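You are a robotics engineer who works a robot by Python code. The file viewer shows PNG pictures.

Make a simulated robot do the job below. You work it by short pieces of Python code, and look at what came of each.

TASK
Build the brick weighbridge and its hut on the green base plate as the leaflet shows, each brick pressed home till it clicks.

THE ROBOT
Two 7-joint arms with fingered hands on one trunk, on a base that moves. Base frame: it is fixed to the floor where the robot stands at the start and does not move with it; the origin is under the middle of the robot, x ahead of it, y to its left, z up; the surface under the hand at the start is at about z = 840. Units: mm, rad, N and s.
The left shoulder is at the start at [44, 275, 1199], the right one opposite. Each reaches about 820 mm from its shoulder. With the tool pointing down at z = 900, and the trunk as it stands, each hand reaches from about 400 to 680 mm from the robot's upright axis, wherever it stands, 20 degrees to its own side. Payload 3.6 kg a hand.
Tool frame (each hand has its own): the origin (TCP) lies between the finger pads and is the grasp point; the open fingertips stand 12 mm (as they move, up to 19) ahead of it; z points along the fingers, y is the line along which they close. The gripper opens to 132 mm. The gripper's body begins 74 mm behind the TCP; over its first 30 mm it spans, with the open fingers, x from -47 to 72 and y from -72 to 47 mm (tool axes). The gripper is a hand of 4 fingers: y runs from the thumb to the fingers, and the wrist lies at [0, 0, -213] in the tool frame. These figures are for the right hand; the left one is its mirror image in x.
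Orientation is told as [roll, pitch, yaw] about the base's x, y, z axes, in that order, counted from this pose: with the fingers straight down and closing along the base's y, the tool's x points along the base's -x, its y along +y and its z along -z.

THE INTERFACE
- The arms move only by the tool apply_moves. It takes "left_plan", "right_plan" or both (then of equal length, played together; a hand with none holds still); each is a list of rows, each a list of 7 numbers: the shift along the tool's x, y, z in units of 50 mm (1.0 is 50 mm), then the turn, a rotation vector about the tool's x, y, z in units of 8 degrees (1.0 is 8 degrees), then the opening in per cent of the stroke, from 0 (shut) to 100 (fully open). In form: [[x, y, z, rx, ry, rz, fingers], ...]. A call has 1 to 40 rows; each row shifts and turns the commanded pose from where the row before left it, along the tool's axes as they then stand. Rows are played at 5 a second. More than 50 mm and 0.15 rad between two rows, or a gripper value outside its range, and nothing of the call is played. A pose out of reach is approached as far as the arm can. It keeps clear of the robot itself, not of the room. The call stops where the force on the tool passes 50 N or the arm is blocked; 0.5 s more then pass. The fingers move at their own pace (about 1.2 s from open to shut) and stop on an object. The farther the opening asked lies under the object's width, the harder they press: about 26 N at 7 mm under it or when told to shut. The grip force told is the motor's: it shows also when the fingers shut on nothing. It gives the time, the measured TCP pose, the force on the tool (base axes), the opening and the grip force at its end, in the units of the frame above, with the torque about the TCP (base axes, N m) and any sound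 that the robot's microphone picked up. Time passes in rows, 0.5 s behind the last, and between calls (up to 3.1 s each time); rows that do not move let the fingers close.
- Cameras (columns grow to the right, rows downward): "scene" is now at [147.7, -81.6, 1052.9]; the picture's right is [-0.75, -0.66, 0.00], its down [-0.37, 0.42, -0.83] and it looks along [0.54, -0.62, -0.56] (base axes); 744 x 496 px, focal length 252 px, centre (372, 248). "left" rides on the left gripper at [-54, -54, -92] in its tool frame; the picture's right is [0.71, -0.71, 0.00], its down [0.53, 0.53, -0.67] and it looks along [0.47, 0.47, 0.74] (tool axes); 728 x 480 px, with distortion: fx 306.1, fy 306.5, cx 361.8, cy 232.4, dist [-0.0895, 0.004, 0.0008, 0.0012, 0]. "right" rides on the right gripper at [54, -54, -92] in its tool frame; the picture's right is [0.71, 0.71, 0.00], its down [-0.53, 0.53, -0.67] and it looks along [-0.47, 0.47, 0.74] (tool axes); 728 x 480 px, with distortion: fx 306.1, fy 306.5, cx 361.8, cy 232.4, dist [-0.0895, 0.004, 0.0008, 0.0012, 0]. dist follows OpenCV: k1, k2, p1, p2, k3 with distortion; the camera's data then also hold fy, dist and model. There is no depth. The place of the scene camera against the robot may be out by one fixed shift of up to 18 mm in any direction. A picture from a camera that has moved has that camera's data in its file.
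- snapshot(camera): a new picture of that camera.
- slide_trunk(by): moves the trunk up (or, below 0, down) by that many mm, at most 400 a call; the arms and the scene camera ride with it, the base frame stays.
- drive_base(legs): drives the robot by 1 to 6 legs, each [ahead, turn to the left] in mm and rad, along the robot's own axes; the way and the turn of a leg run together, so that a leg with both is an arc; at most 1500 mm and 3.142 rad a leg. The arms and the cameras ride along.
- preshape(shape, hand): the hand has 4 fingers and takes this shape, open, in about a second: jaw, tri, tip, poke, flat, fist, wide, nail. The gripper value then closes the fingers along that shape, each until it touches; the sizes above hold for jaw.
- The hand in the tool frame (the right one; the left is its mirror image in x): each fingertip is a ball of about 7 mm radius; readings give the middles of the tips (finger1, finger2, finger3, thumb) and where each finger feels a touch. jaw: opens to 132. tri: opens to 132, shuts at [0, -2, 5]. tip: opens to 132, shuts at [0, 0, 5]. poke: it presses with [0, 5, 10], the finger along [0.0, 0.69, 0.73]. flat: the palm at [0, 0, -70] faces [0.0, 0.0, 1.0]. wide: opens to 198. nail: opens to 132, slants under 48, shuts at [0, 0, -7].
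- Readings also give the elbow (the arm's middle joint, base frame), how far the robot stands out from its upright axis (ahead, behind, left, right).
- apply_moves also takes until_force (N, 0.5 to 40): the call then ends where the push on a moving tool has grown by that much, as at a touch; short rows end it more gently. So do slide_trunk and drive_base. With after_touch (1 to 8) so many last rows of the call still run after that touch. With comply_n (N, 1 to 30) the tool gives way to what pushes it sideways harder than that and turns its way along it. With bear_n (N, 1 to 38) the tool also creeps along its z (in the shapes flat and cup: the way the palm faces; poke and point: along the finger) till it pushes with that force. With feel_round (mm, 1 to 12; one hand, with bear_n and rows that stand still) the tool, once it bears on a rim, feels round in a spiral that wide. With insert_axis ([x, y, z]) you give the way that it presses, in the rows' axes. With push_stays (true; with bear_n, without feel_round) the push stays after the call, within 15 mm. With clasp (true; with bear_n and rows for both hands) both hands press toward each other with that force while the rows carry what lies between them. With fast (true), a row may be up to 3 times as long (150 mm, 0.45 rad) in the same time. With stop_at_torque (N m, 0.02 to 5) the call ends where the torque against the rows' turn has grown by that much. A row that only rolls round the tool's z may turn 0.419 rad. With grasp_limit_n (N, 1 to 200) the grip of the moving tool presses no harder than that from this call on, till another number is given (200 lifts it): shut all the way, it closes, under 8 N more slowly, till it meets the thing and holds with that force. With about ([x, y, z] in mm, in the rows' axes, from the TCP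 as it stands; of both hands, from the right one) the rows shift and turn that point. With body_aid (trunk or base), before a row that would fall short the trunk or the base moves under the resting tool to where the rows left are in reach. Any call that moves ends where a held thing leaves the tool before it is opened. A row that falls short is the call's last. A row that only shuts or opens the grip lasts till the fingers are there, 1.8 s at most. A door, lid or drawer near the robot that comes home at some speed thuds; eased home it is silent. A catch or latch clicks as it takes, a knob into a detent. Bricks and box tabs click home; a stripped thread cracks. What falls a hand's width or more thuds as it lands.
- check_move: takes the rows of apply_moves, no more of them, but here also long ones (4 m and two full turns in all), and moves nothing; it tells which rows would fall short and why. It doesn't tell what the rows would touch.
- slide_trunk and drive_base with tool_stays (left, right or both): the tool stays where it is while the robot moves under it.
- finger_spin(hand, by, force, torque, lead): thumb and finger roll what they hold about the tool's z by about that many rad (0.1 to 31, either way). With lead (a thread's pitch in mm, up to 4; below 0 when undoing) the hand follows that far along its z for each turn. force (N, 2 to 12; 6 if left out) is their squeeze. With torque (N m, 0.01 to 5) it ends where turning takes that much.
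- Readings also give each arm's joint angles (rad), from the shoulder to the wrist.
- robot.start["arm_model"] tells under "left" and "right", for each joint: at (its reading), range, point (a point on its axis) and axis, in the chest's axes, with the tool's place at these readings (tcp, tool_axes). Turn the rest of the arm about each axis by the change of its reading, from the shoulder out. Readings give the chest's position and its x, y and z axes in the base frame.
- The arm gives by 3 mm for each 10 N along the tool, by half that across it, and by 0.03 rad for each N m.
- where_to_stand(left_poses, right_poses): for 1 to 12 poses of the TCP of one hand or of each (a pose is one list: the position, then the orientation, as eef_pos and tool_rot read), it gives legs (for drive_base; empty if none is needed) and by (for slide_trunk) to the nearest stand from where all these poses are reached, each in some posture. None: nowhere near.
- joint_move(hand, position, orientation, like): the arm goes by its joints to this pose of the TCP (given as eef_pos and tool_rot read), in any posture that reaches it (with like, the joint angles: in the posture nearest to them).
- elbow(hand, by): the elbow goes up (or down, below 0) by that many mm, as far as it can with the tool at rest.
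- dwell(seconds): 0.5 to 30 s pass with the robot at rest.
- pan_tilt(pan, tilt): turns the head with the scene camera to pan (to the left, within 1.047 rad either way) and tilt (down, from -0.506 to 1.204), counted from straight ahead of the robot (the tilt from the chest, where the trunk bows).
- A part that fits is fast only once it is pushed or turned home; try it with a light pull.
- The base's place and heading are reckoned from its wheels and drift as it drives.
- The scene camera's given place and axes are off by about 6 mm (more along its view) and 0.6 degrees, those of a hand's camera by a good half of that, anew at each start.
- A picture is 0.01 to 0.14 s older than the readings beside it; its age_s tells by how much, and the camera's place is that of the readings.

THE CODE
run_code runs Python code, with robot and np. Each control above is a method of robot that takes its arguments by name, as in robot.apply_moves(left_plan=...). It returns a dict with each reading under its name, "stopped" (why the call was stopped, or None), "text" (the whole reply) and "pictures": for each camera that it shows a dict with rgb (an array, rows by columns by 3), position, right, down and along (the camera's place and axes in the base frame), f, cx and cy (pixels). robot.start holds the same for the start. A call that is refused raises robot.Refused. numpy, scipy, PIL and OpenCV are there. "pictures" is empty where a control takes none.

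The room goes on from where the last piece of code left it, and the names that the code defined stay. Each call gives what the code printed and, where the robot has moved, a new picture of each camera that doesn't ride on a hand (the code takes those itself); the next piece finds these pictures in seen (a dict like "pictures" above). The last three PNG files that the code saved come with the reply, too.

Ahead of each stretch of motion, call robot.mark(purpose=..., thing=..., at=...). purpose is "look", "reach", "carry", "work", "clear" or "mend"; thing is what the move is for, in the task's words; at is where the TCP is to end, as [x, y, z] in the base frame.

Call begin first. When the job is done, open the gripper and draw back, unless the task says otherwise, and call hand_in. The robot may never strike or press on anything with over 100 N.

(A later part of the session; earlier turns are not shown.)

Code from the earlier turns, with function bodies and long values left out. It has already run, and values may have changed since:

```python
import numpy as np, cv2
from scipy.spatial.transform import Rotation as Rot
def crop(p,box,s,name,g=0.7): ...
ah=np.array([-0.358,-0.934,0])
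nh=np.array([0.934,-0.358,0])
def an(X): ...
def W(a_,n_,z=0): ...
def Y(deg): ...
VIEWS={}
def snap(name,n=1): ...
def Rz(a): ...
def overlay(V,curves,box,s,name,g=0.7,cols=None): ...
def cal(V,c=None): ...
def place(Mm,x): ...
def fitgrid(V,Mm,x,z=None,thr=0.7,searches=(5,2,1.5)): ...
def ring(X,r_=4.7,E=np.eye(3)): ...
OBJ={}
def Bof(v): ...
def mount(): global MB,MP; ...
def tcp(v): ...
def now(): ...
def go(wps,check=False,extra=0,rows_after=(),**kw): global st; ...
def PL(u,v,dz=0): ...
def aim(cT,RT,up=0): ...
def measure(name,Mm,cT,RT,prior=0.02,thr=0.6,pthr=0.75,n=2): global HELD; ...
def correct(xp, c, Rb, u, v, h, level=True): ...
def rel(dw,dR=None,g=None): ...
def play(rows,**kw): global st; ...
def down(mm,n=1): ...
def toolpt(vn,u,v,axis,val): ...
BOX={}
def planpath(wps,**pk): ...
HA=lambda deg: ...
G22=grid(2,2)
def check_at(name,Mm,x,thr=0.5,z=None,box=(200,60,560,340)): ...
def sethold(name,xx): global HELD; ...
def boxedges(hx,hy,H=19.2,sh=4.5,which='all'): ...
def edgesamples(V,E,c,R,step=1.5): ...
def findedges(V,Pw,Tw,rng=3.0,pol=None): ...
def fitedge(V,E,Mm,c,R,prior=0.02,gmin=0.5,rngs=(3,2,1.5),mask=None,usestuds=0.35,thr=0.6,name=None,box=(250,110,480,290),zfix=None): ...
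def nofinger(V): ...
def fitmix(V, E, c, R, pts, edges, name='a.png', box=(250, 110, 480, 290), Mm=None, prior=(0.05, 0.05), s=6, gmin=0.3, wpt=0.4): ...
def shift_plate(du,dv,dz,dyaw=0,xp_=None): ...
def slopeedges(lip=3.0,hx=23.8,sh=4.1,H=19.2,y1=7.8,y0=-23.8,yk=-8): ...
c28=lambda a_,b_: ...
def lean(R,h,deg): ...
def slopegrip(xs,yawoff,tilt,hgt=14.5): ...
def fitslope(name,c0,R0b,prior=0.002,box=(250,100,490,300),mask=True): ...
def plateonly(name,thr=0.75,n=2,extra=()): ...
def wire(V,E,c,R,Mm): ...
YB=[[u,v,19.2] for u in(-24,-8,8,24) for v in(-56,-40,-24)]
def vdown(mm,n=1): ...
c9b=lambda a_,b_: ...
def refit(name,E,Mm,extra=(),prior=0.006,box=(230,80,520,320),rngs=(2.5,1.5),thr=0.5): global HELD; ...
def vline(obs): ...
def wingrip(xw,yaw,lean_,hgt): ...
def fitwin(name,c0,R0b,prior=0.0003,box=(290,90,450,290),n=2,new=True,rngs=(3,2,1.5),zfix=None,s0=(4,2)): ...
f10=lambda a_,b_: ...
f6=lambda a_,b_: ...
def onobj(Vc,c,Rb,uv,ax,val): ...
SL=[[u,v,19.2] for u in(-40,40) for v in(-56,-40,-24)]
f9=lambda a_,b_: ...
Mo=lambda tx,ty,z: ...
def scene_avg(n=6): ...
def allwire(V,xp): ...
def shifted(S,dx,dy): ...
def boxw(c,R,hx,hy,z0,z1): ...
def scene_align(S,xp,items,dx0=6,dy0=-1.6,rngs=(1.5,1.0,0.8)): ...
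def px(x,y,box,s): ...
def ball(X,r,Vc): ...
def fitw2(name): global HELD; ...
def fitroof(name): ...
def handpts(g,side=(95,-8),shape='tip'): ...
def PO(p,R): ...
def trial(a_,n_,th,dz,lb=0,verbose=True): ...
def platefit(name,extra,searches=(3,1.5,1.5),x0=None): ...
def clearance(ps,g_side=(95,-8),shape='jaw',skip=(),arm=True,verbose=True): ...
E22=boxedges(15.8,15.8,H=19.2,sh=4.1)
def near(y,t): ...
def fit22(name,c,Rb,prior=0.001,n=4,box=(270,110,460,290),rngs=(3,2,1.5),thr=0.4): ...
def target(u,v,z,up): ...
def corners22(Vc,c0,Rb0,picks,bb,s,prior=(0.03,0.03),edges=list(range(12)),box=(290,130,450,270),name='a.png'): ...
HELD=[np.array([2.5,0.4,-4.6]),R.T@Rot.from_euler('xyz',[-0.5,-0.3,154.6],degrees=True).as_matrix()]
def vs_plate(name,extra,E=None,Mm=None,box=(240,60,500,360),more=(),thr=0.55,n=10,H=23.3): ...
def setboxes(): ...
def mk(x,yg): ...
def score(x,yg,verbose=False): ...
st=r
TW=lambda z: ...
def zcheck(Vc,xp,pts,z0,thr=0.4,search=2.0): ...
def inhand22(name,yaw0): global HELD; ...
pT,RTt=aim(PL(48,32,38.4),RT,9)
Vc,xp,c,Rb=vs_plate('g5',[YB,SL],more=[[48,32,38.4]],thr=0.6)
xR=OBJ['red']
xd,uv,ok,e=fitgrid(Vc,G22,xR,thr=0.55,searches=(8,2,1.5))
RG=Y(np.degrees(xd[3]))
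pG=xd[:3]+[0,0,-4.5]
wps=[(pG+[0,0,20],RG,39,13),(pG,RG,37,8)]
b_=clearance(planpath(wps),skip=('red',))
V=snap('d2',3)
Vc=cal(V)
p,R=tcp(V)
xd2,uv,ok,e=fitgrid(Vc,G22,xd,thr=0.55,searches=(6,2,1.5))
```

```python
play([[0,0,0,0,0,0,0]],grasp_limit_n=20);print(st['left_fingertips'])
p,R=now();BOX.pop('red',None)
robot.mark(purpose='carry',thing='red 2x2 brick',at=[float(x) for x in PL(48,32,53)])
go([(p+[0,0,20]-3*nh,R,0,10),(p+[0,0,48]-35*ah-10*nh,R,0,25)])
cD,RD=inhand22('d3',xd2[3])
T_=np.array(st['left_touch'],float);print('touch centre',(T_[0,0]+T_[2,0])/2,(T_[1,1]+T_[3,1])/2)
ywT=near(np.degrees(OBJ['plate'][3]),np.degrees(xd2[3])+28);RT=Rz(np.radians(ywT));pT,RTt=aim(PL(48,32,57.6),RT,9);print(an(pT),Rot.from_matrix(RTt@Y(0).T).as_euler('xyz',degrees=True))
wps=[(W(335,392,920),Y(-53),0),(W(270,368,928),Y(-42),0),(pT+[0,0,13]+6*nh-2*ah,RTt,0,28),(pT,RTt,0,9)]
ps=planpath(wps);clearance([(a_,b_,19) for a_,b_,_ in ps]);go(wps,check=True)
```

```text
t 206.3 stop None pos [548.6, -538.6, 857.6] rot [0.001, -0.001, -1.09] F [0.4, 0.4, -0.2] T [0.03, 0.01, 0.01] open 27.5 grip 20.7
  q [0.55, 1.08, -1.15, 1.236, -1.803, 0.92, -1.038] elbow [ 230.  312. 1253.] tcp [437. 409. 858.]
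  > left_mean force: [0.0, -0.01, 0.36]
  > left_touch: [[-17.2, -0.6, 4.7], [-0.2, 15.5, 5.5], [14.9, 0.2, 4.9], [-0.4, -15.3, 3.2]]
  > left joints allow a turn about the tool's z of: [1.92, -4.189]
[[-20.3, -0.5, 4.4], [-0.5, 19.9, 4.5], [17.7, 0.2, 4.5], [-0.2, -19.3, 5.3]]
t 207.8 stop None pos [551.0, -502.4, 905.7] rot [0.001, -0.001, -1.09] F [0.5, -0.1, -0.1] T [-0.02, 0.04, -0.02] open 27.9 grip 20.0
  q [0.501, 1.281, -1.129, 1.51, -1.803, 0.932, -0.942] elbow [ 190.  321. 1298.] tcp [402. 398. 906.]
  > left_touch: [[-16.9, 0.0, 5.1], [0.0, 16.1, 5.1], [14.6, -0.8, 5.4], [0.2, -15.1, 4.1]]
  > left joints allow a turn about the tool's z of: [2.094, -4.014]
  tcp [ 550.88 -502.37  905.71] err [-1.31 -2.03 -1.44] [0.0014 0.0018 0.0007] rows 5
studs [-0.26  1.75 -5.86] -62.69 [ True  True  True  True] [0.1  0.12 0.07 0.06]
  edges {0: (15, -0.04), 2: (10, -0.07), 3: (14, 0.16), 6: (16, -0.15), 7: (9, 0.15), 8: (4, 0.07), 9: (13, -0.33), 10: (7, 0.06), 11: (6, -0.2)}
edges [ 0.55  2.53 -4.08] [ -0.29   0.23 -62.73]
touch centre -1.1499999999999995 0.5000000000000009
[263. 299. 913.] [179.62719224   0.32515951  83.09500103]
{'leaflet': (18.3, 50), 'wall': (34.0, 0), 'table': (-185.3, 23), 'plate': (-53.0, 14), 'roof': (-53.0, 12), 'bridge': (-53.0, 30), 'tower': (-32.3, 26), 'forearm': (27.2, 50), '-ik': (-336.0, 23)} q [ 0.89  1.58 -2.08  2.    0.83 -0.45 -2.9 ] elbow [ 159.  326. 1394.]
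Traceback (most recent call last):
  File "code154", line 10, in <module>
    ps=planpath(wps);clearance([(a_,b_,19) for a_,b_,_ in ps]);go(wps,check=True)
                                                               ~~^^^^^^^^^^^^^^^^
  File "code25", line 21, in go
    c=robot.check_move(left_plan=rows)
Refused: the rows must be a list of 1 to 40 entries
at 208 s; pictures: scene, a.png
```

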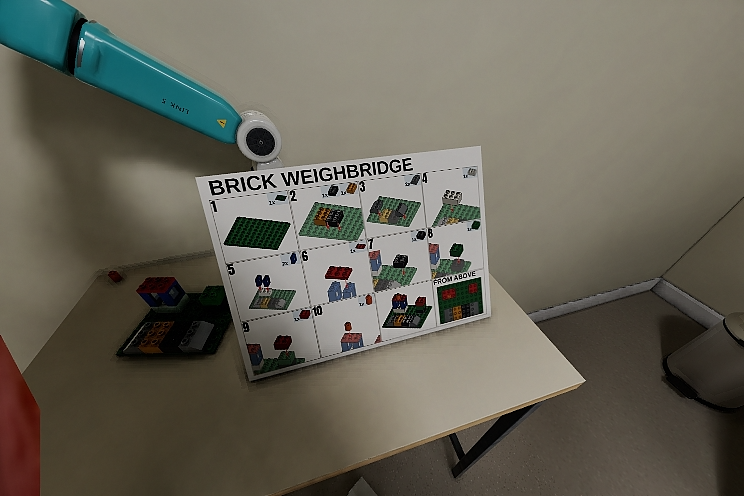

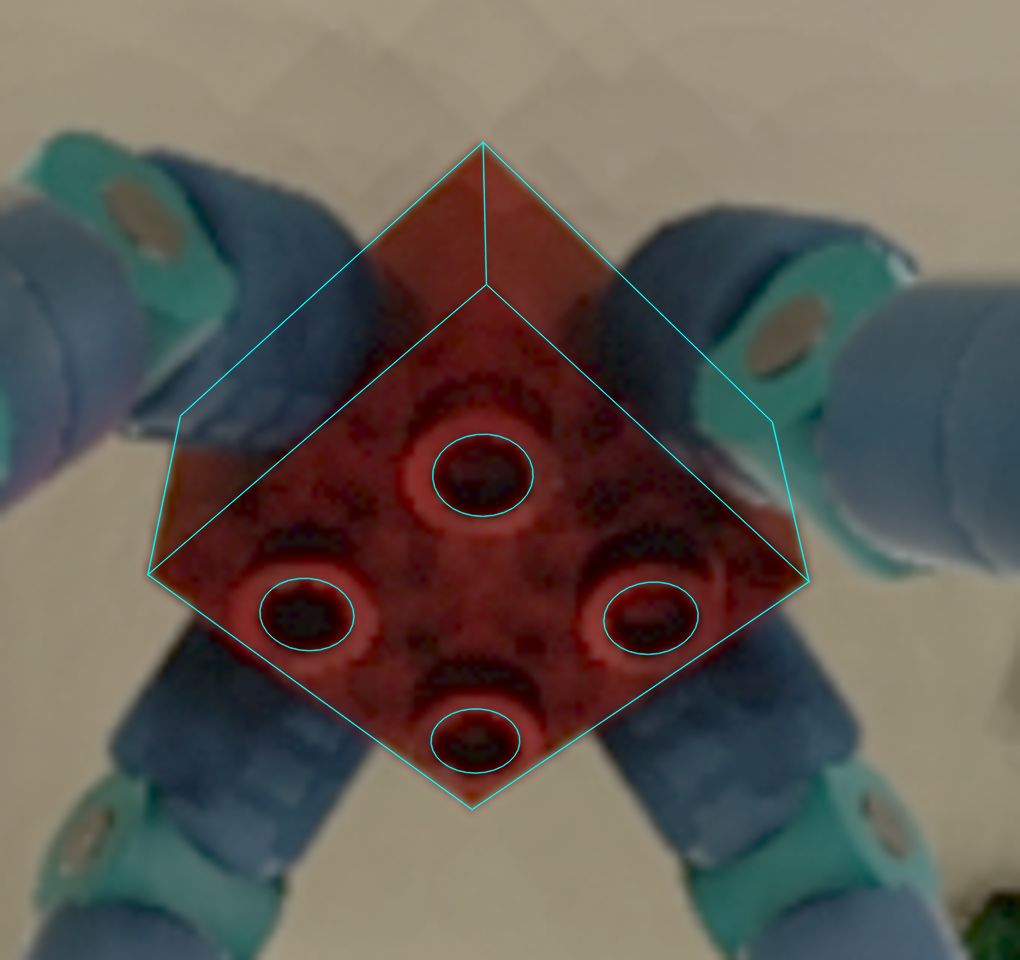

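```python
RDk=RD.copy();RD=np.diag([-1.,1.,-1.]);print(Y(0))
import types
used=set()
def names(co):
    s=set(co.co_names)
    for c_ in co.co_consts:
        if isinstance(c_,types.CodeType):s|=names(c_)
    return s
for nm in ['go','path','torows','row','now','tcp','cal','Y','lean','pose','brief','play','rel','vdown','aim','shift_plate','snap','fitgrid','fitedge','studs','place','ring','proj','ray','onz','an','W','clearance','ik','fk','nofinger']:
    used|={k for k in names(globals()[nm].__code__) if k in globals() and not callable(globals()[k]) and not isinstance(globals()[k],types.ModuleType)}
print(used)
p,R=now();print(p,Rot.from_matrix(R@Y(0).T).as_euler('xyz'),st['left_tool_rot'])
```

```text
[[-1.  0.  0.]
 [ 0.  1.  0.]
 [ 0.  0. -1.]]
{'MB', 'TN', 'VIEWS', 'TM', 'x', 'LF', 'OBJ', 'st', 'ah', 'HELD', 'G', 'CAL', 'items', 'AM', 'MP', 'C0', 'TT', 'nh', 'robot', 'T', 'WALL', 'BOX'}
[ 550.88028344 -502.36829045  905.70623928] [-0.00203934 -0.00036808 -1.08886896] [0.001, -0.001, -1.09]
at 208 s; pictures: none, as the robot has not moved
```

```python
HELD[0]=np.array([0.05,2.0,-5.2])
ywT=near(np.degrees(OBJ['plate'][3]),np.degrees(xd2[3])+28);RT=Rz(np.radians(ywT));pT,RTt=aim(PL(48,32,57.6),RT,9);print(an(pT),Rot.from_matrix(RTt@Y(0).T).as_euler('xyz',degrees=True))
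wps=[(W(335,392,920),Y(-53),0),(W(270,368,928),Y(-42),0),(pT+[0,0,13]+6*nh-2*ah,RTt,0,28),(pT,RTt,0,9)]
ps=planpath(wps);clearance([(a_,b_,19) for a_,b_,_ in ps]);go(wps,check=True)
```

```text
[263. 298. 912.] [  0.16882224  -0.25157732 -34.1726441 ]
{'leaflet': (18.4, 8), 'wall': (30.4, 0), 'plate': (48.9, 8), 'roof': (24.8, 8), 'bridge': (39.6, 8), 'tower': (10.8, 8), 'forearm': (27.4, 8), '-ik': (-0.0, 8)} q [ 0.1   1.59 -1.12  2.   -2.15  0.67 -0.08] elbow [  96.  297. 1361.]
9 rows: every row is in reach
left fingertips at the last pose, as now bent (base frame): [[526.0, -348.0, 907.0], [521.0, -320.0, 907.0], [495.0, -326.0, 907.0], [499.0, -352.0, 908.0]]
at 208 s; pictures: scene
```

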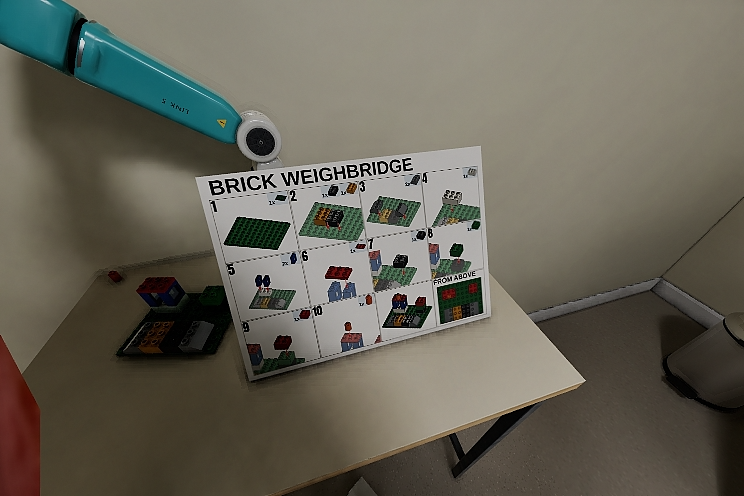

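```python
r=go(wps,extra=1)
Vc,xp,c,Rb=vs_plate('d4',[YB,SL],more=[[48,32,38.4]],thr=0.62,box=(240,20,500,320))
```

```text
t 210.0 stop None pos [510.2, -336.4, 913.1] rot [0.004, -0.006, -0.604] F [-0.3, 0.3, 0.1] T [-0.02, 0.02, 0.0] open 28.3 grip 19.9
  q [0.131, 1.604, -1.155, 2.005, -2.15, 0.66, -0.082] elbow [  99.  298. 1364.] tcp [262. 301. 913.]
  > left_touch: [[-17.7, -0.4, 4.8], [0.2, 17.1, 5.4], [15.1, 0.3, 4.9], [0.1, -14.8, 3.9]]
  > left joints allow a turn about the tool's z of: [3.142, -4.363]
  tcp [ 510.05 -336.55  912.12] err [2.71 0.05 0.16] [ 0.     -0.0025 -0.0098] rows 10
plate [ 510.05 -276.89  849.94] -124.62 19 0.28 held [47.12 33.81 67.39] [ 0.08 -0.12 89.54] foot [47.08 33.86 44.09]
at 210 s; pictures: scene, a.png
```

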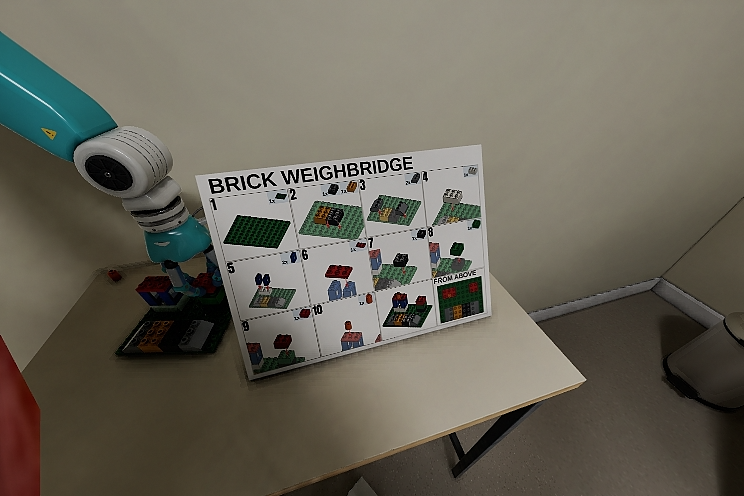

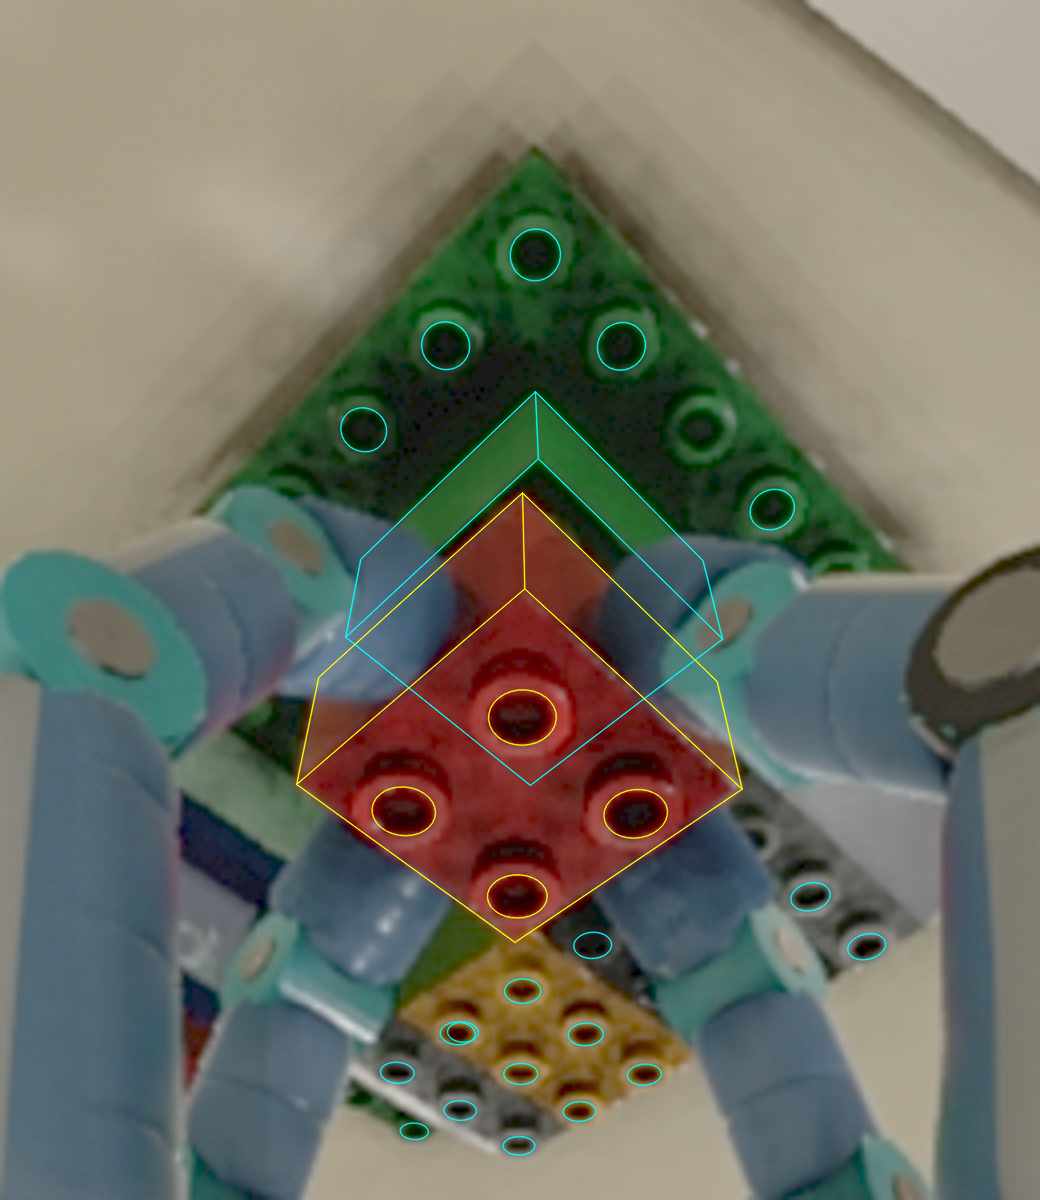

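```python
robot.mark(purpose='work',thing='red 2x2 brick',at=[float(x) for x in pT+[0,0,-9]])
play([shift_plate(0.9,-1.85,-4.0,0.45),[0,0,0,0,0,0,0]])
Vc,xp,c,Rb=vs_plate('d5',[YB,SL],more=[[48,32,38.4]],thr=0.62,box=(240,20,500,320))
```

```text
t 210.6 stop None pos [508.9, -336.3, 907.6] rot [0.002, -0.007, -0.596] F [-0.5, -0.6, -0.3] T [-0.03, 0.0, 0.02] open 28.3 grip 19.9
  q [0.124, 1.592, -1.154, 1.998, -2.166, 0.658, -0.065] elbow [  94.  298. 1361.] tcp [262. 300. 908.]
  > left_touch: [[-18.1, -0.2, 4.5], [0.4, 17.3, 5.1], [15.2, 0.2, 4.9], [-0.6, -15.2, 4.2]]
  > left joints allow a turn about the tool's z of: [3.142, -4.363]
plate [ 508.48 -275.07  850.76] -124.4 18 0.23 held [46.84 31.78 63.24] [ 0.03 -0.09 89.99] foot [46.82 31.82 39.94]
at 211 s; pictures: scene, a.png
```

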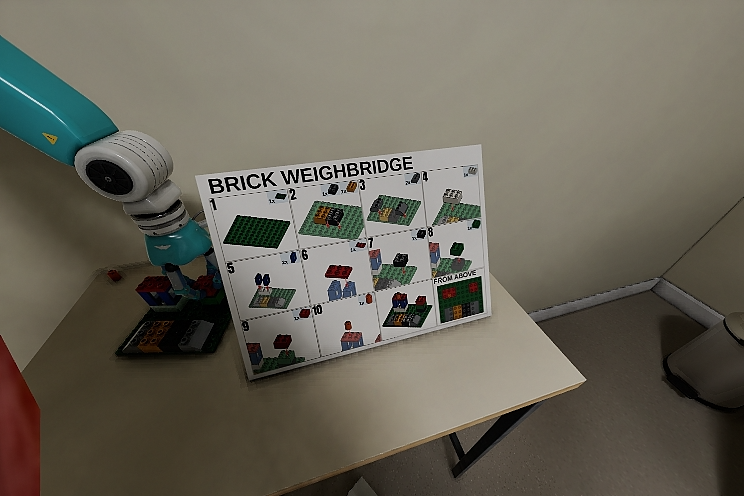

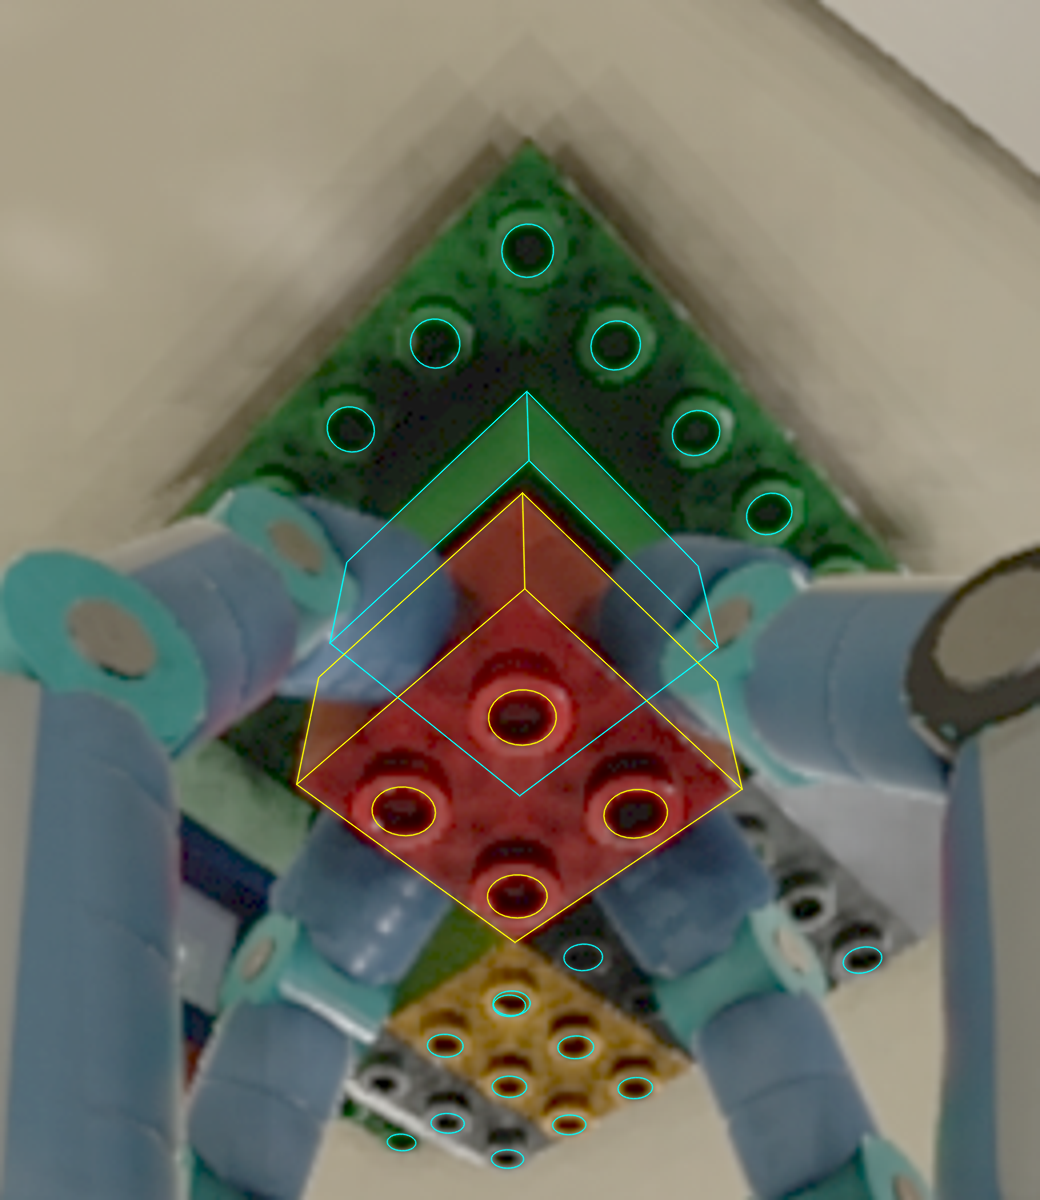

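```python
play([shift_plate(1.2,0.15,-0.5,0),[0,0,0,0,0,0,0]])
Vc,xp,c,Rb=vs_plate('d6',[YB,SL],more=[[48,32,38.4]],thr=0.62,box=(240,20,500,320))
L=Rz(xp[3]).T@(c+Rb@[0,0,-23.3]-xp[:3]);du,dv=48-L[0],32-L[1]
if max(abs(du),abs(dv))<0.9:
    r=play([shift_plate(0.7*du,0.7*dv,-0.8,0)]+vdown(1.4,12),until_force=18)
    Vc,xp,c,Rb=vs_plate('d7',[YB,SL],more=[[48,32,57.6]],thr=0.62,box=(240,20,500,320))
    zcheck(Vc,xp,TW(57.6),57.6)
```

```text
t 211.1 stop None pos [507.8, -337.0, 908.4] rot [0.002, -0.007, -0.596] F [-0.2, -0.8, 1.3] T [0.0, 0.02, 0.01] open 28.3 grip 20.2
  q [0.126, 1.587, -1.154, 1.997, -2.164, 0.663, -0.065] elbow [  95.  299. 1359.] tcp [263. 299. 908.]
  > left_touch: [[-16.7, -0.4, 4.5], [-0.3, 16.9, 4.8], [15.5, -0.3, 5.6], [-0.6, -15.0, 4.4]]
  > left joints allow a turn about the tool's z of: [3.142, -4.363]
plate [ 514.01 -300.66  869.23] -124.55 9 0.3 held [32.18 16.17 43.62] [ 0.01 -0.13 90.21] foot [32.17 16.23 20.32]
at 211 s; pictures: scene, a.png
```

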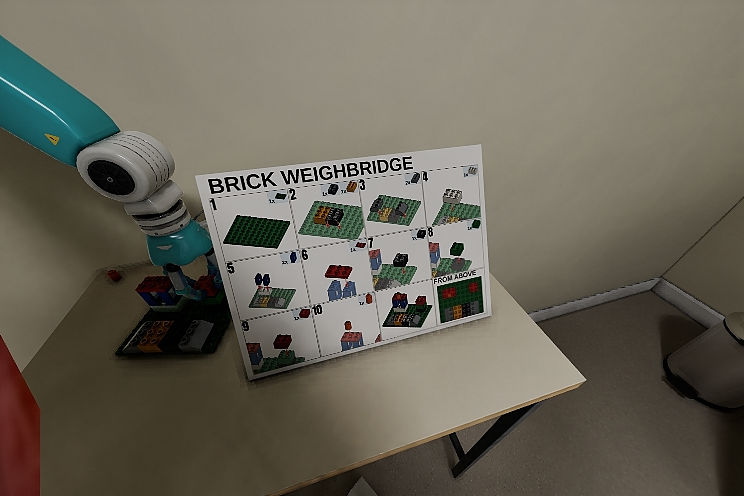

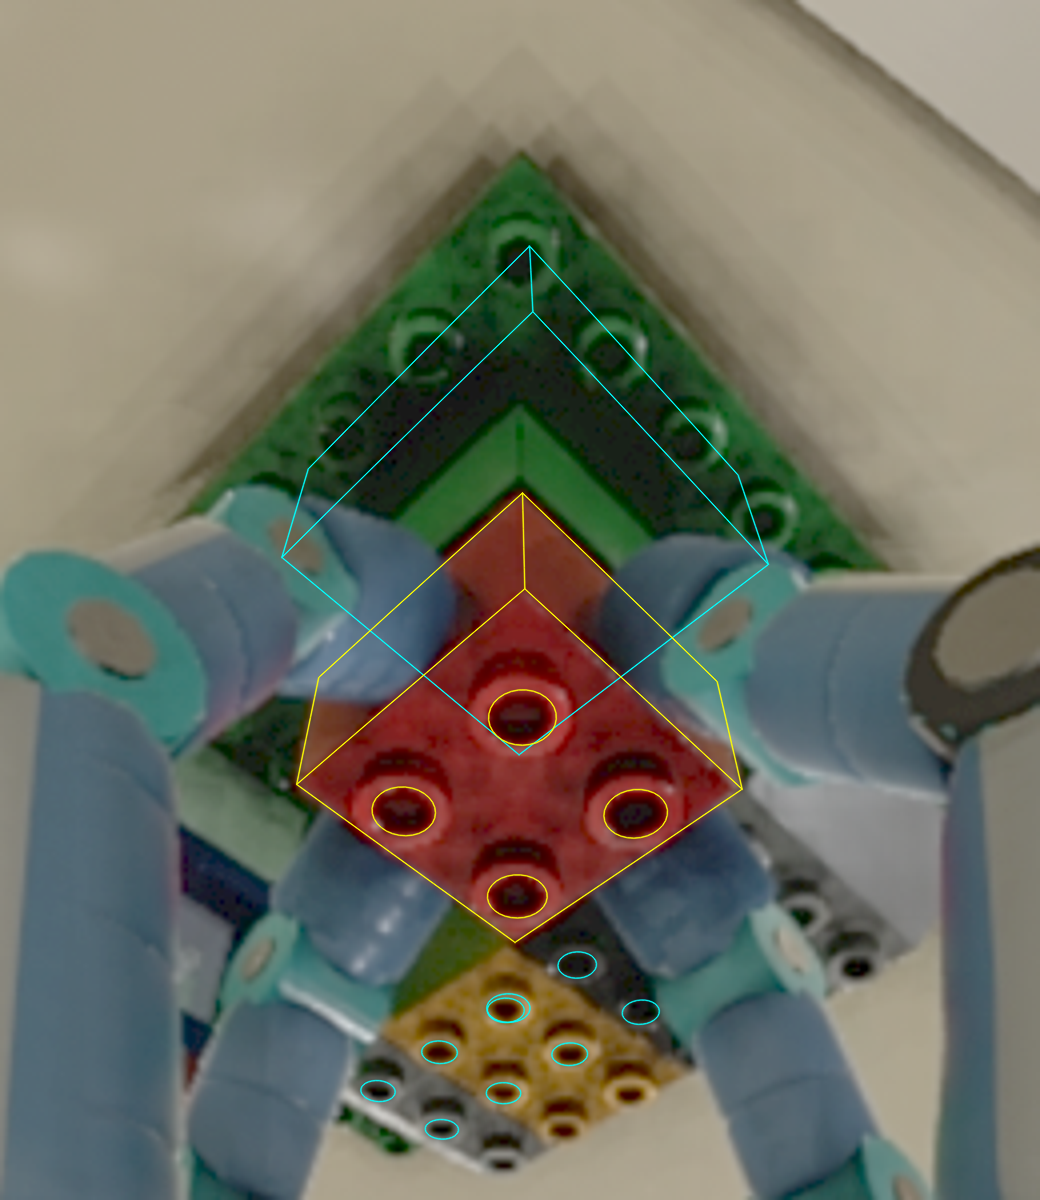

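```python
x0=np.array([509.0,-276.3,850.4,np.radians(-124.5)])
Mv=np.array([[72,56,0],[56,56,0],[40,56,0],[72,40,0],[72,24,0],[72,8,0]]+[list(a_) for a_ in YB[:6]]+[list(a_) for a_ in SL],float)
def towerfit(name,n=8,searches=(6,2,1.5),M=Mv,more=()):
    V=snap(name,n);Vc=cal(V);p,R=tcp(V);c=p+R@HELD[0];Rb=R@HELD[1]
    xp,uv,ok,e=fitgrid(Vc,M,x0,thr=0.55,searches=searches);Rp=Rz(xp[3]);OBJ['plate']=xp.copy()
    print('plate',xp[:3].round(2),np.degrees(xp[3]).round(2),ok.astype(int),e[ok].mean().round(2),'held',(Rp.T@(c-xp[:3])).round(2),Rot.from_matrix(Rp.T@Rb).as_euler('xyz',degrees=True).round(2))
    cv=[ring(X_,3.1) for X_ in place(M[ok],xp)]+sum([wire(Vc,E22,xp[:3]+Rp@m,Rp,np.zeros((0,3))) for m in more],[]);w2=wire(Vc,E22,c,Rb,G22)
    overlay(Vc,cv+w2,(240,20,500,320),4,'a.png',0.5,cols=[(0,255,255)]*len(cv)+[(255,255,0)]*len(w2));return Vc,xp,c,Rb
Vc,xp,c,Rb=towerfit('d6',more=[[48,32,38.4]])
```

```text
plate [ 509.95 -278.49  850.17] -124.38 [1 1 1 1 1 1 1 1 1 1 1 1 1 1 1 1 1 0] 0.25 held [48.23 31.95 62.68] [ 0.01 -0.13 90.04]
at 211 s; pictures: a.png
```

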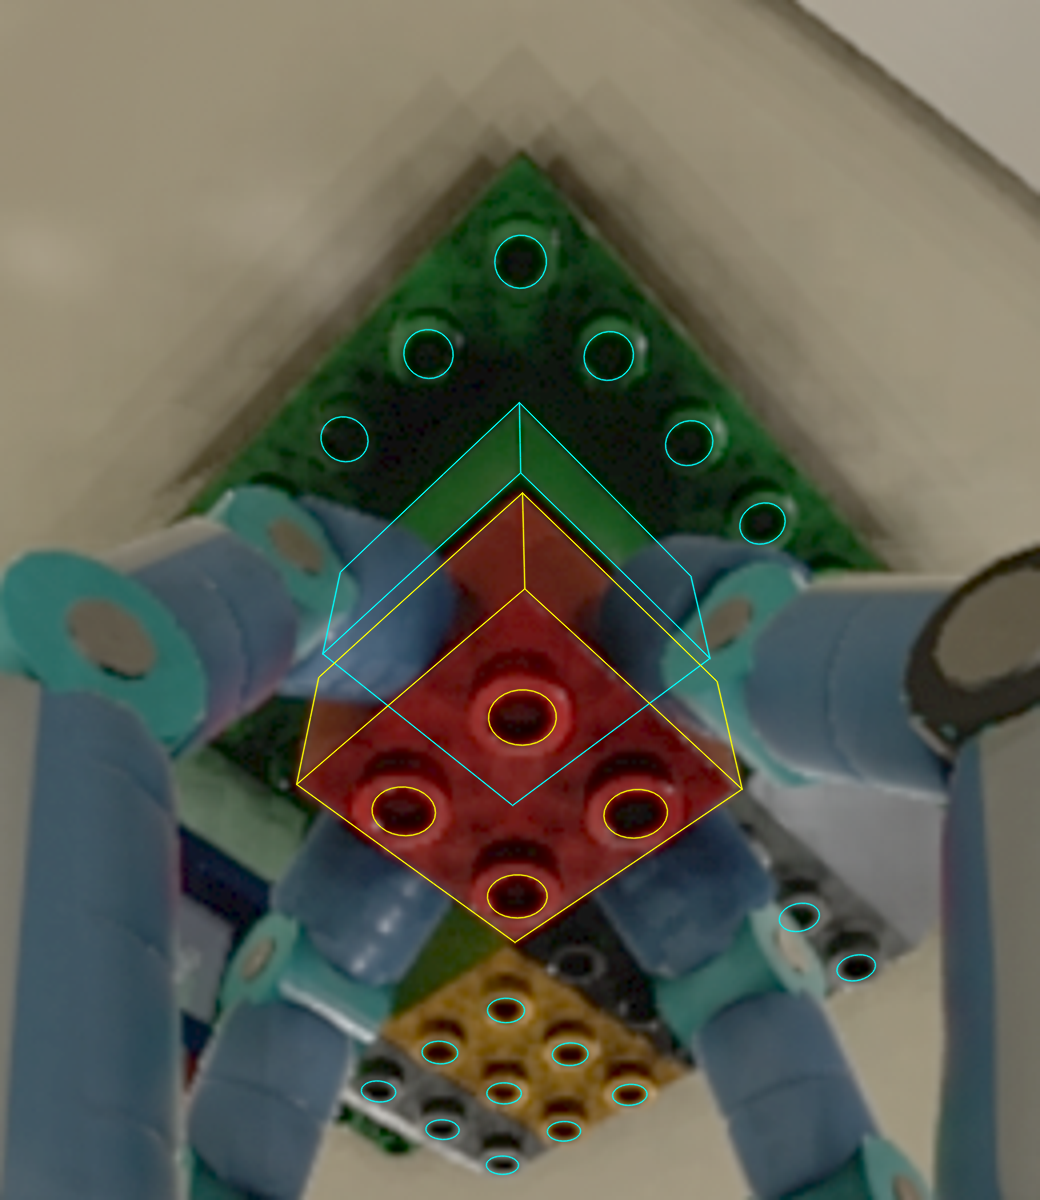

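```python
r=play(vdown(1.4,13),until_force=18)
Vc,xp,c,Rb=towerfit('d7',more=[[48,32,57.6]])
zcheck(Vc,xp,TW(57.6),57.6)
```

```text
t 213.4 stop stopped in row 9 (left hand): the force on the tool changed by as much as was asked; the commanded pose now lies on the row's line, as far along as the tool got pos [507.3, -337.2, 904.7] rot [0.002, -0.007, -0.596] F [0.3, -0.1, 1.5] T [-0.02, -0.01, 0.0] open 29.1 grip 19.5
  q [0.124, 1.578, -1.152, 1.988, -2.168, 0.663, -0.068] elbow [  98.  298. 1356.] tcp [263. 298. 905.]
  > left_touch: [[-17.2, -0.2, 3.3], [-0.3, 15.9, 4.1], [15.0, 0.6, 5.4], [0.2, -14.8, 4.7]]
  > left joints allow a turn about the tool's z of: [3.142, -4.363]
  > stopped in row 9 (left hand): the force on the tool changed by as much as was asked; the commanded pose now lies on the row's line, as far along as the tool got
plate [ 508.18 -276.53  851.11] -124.28 [1 1 1 1 1 1 1 1 1 1 1 1 1 1 1 1 1 0] 0.4 held [47.7  31.73 59.81] [ 0.11 -0.16 89.84]
Traceback (most recent call last):
  File "code161", line 4, in <module>
    zcheck(Vc,xp,TW(57.6),57.6)
    ~~~~~~^^^^^^^^^^^^^^^^^^^^^
  File "code146", line 6, in zcheck
    print('height',round(z0+s_.x[0],2),'of',z0,'n',ok.sum(),'res',np.abs(s_.fun).max().round(2),sc.round(2))
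                                                                  ~~~~~~~~~~~~~~~~~~^^
ValueError: zero-size array to reduction operation maximum which has no identity
at 213 s; pictures: scene, a.png
```

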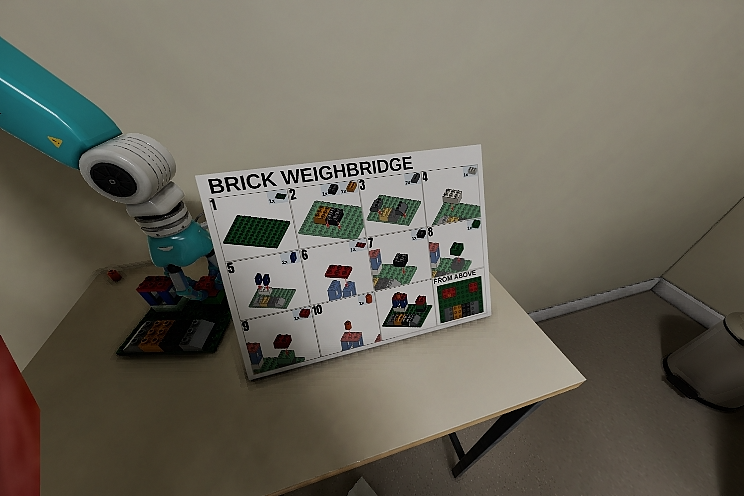

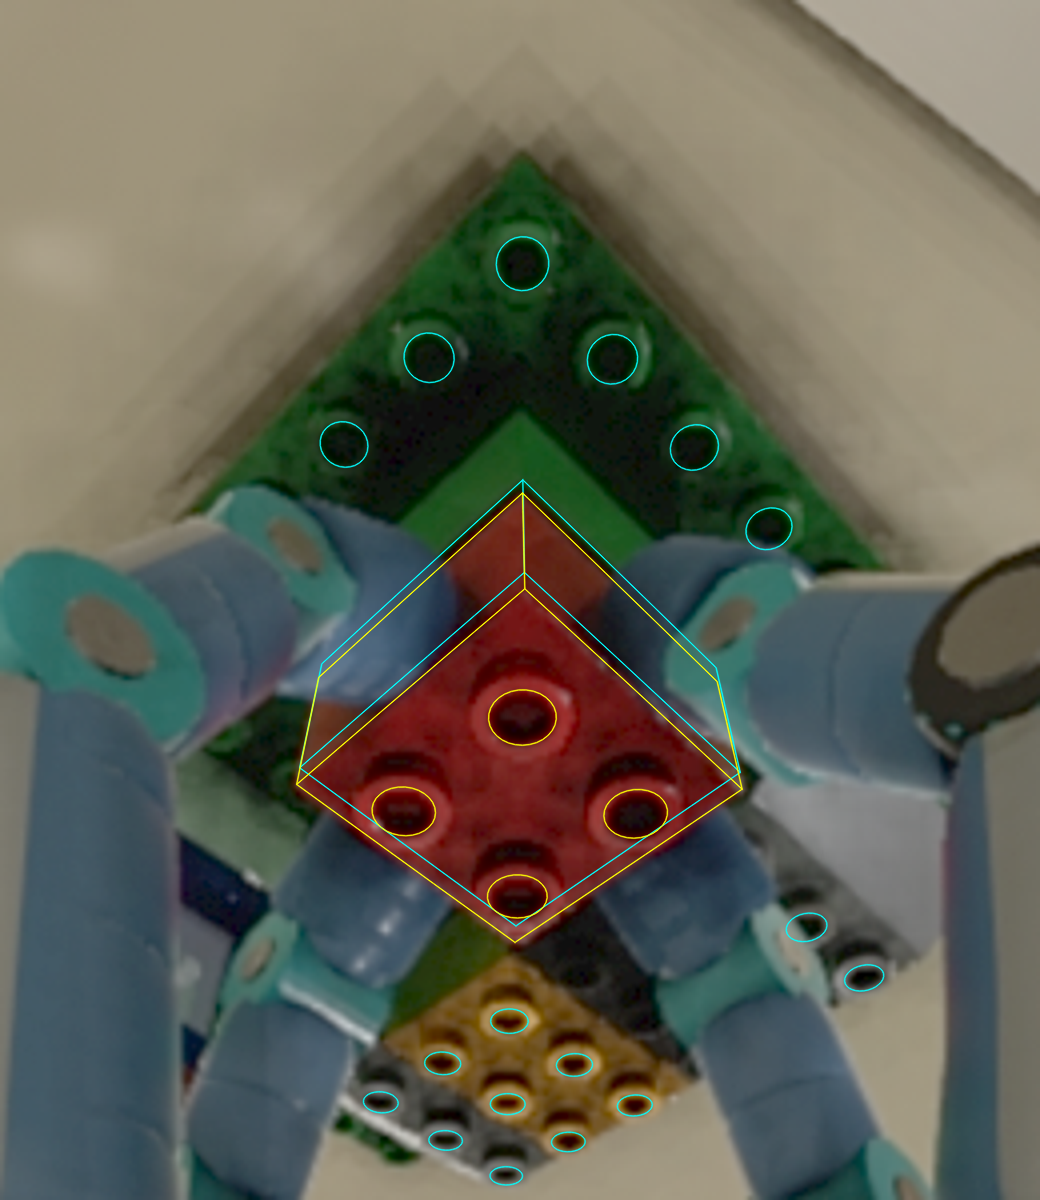

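```python
Vc=cal(snap('d7',12));p,R=tcp(VIEWS['d7']);Rp=Rz(xp[3])
x,uv,ok,e=fitgrid(Vc,G22,np.r_[c,xp[3]+np.pi/2],thr=0.5,searches=(3,2,1.5));print('studs',(Rp.T@(x[:3]-xp[:3])).round(2),np.degrees(x[3]-xp[3]).round(2),e.round(2),(R.T@(x[:3]-p)).round(2))
c7,R7=fitedge(Vc,E22,G22,x[:3],Rz(x[3]),prior=0.03,thr=0.5,gmin=0.3,rngs=(1.5,1.2),mask=nofinger(Vc),usestuds=0.2)
print('edges',(Rp.T@(c7-xp[:3])).round(2),Rot.from_matrix(Rp.T@R7).as_euler('xyz',degrees=True).round(2),(R.T@(c7-p)).round(2))
for z_ in (61.6,61.0,60.4):
    x2,uv,ok,e=fitgrid(Vc,G22,x,z=xp[2]+z_,thr=0.5,searches=(1.5,));print(z_,(Rp.T@(x2[:3]-xp[:3])).round(2),e.round(2))
w1=wire(Vc,E22,xp[:3]+Rp@[48,32,38.4],Rp,np.zeros((0,3)));w2=wire(Vc,E22,c7,R7,G22)
overlay(Vc,w1+w2,(305,110,435,265),8,'a.png',0.5,cols=[(0,255,255)]*len(w1)+[(255,255,0)]*len(w2))
crop(Vc,(335,112,405,182),15,'b.png',0.5)
```

```text
studs [47.91 31.85 60.54] 90.22 [0.11 0.11 0.16 0.16] [-0.07  1.79 -5.93]
  edges {0: (12, 0.08), 2: (9, 0.12), 3: (11, 0.03), 6: (13, -0.2), 7: (8, 0.06), 8: (3, -0.14), 9: (14, -0.04), 10: (7, -0.02), 11: (6, 0.08)}
edges [48.12 32.15 60.95] [ 0.37  0.   89.89] [-0.37  1.58 -6.33]
61.6 [48.5  32.49 61.6 ] [0.37 0.17 0.17 0.5 ]
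61.0 [48.17 32.13 61.  ] [0.2  0.04 0.11 0.3 ]
60.4 [47.83 31.77 60.4 ] [0.11 0.15 0.18 0.12]
at 213 s; pictures: a.png, b.png
```

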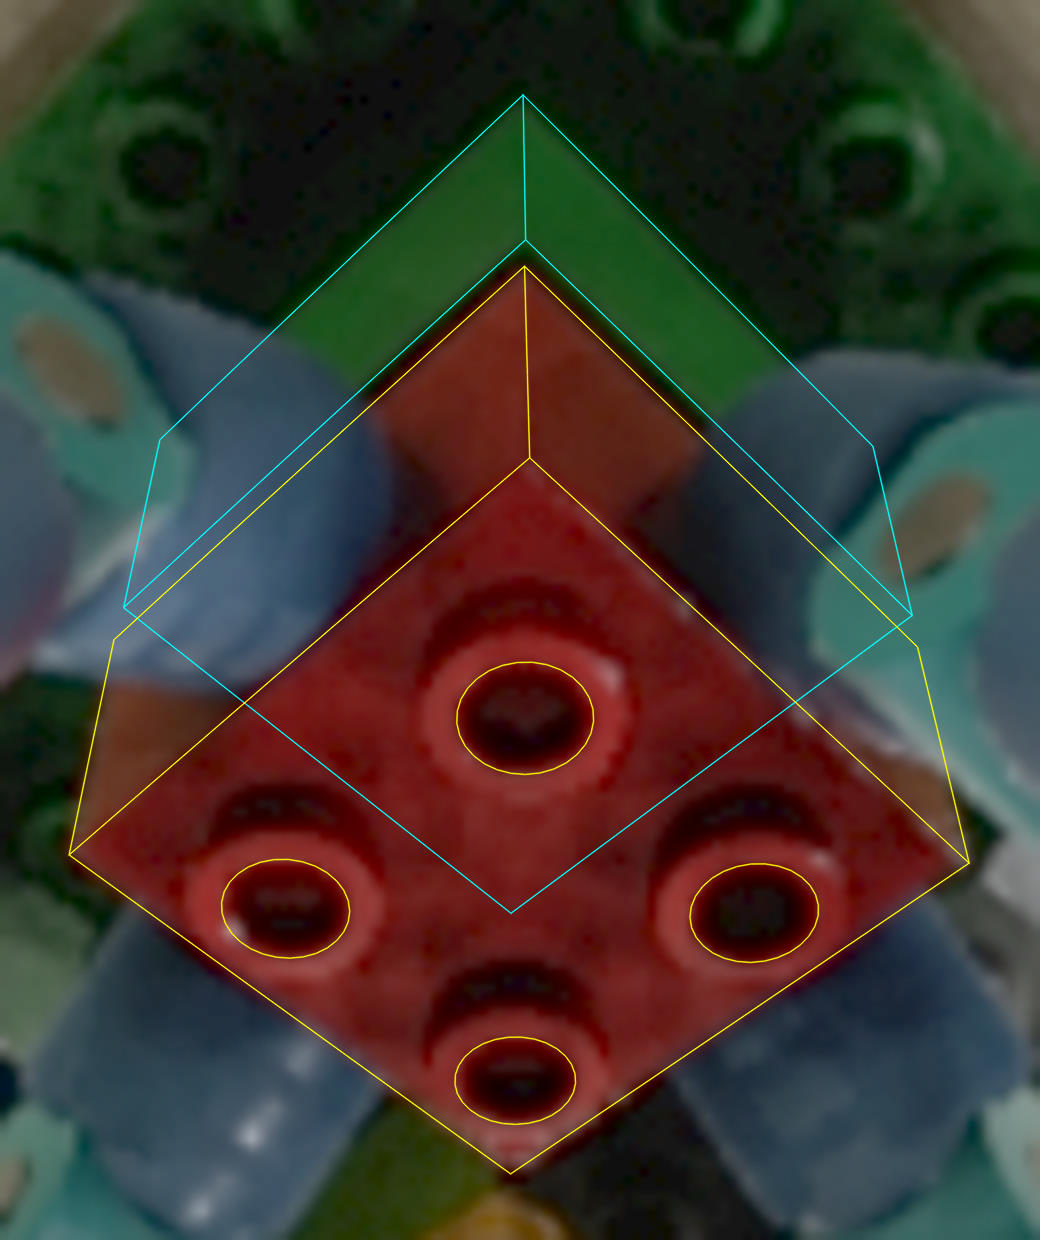

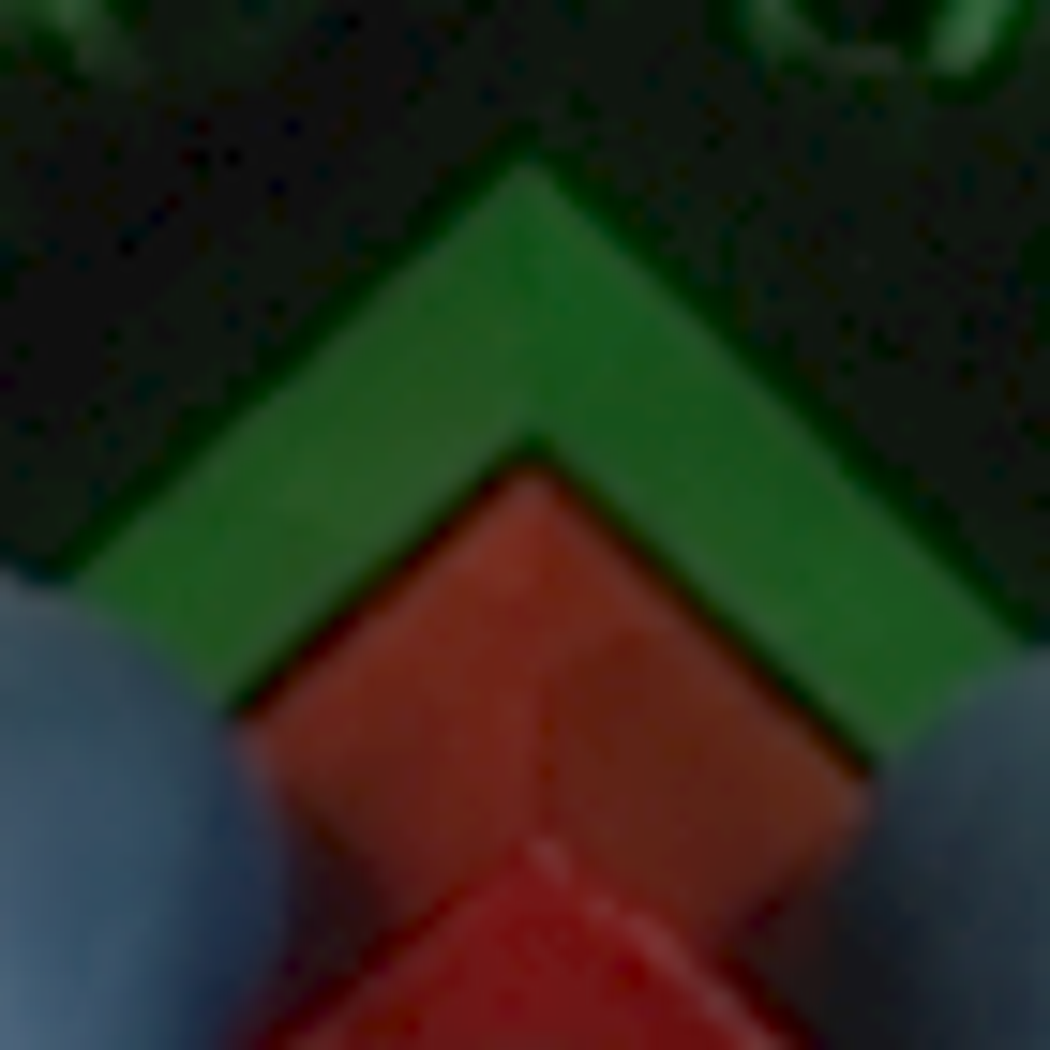

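```python
HELD=[R.T@(c7-p),R.T@R7]
r=play(vdown(1.4,14),until_force=27)
print(st['left_fingertips'])
Vc,xp,c,Rb=towerfit('d8',more=[[48,32,57.6]]);Rp=Rz(xp[3])
x,uv,ok,e=fitgrid(Vc,G22,np.r_[c,xp[3]+np.pi/2],thr=0.5,searches=(5,2,1.5));print('studs',(Rp.T@(x[:3]-xp[:3])).round(2),e.round(2))
try:zcheck(Vc,xp,TW(57.6),57.6)
except Exception as e_:print('not at the seated height')
```

```text
t 216.3 stop stopped in row 12 (left hand): the force on the tool changed by as much as was asked; the commanded pose now lies on the row's line, as far along as the tool got pos [509.1, -337.1, 900.8] rot [0.007, -0.014, -0.595] F [0.3, 0.0, 8.3] T [0.03, 0.0, -0.02] open 29.8 grip 20.6
  q [0.117, 1.566, -1.147, 1.977, -2.187, 0.668, -0.058] elbow [  96.  298. 1354.] tcp [263. 300. 901.]
  > left_touch: [[-16.9, -0.5, 3.7], [-0.7, 16.0, 4.3], [15.4, -0.4, 3.9], [0.1, -14.8, 4.0]]
  > left joints allow a turn about the tool's z of: [3.142, -4.363]
  > heard: click
  > stopped in row 12 (left hand): the force on the tool changed by as much as was asked; the commanded pose now lies on the row's line, as far along as the tool got
[[-19.8, -0.3, 4.3], [0.6, 19.2, 4.1], [17.4, 0.4, 4.0], [-0.6, -18.8, 3.9]]
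plate [ 509.06 -278.4   850.04] -124.22 [1 1 1 1 1 0 1 1 1 1 1 1 1 1 1 1 0 0] 0.16 held [48.25 32.03 57.34] [ 0.53 -0.36 89.85]
studs [48.26 32.16 58.01] [0.26 0.21 0.21 0.12]
height 57.66 of 57.6 n 4 res 0.57 [0.93 0.93 0.93 0.97]
at 216 s; pictures: scene, a.png
```

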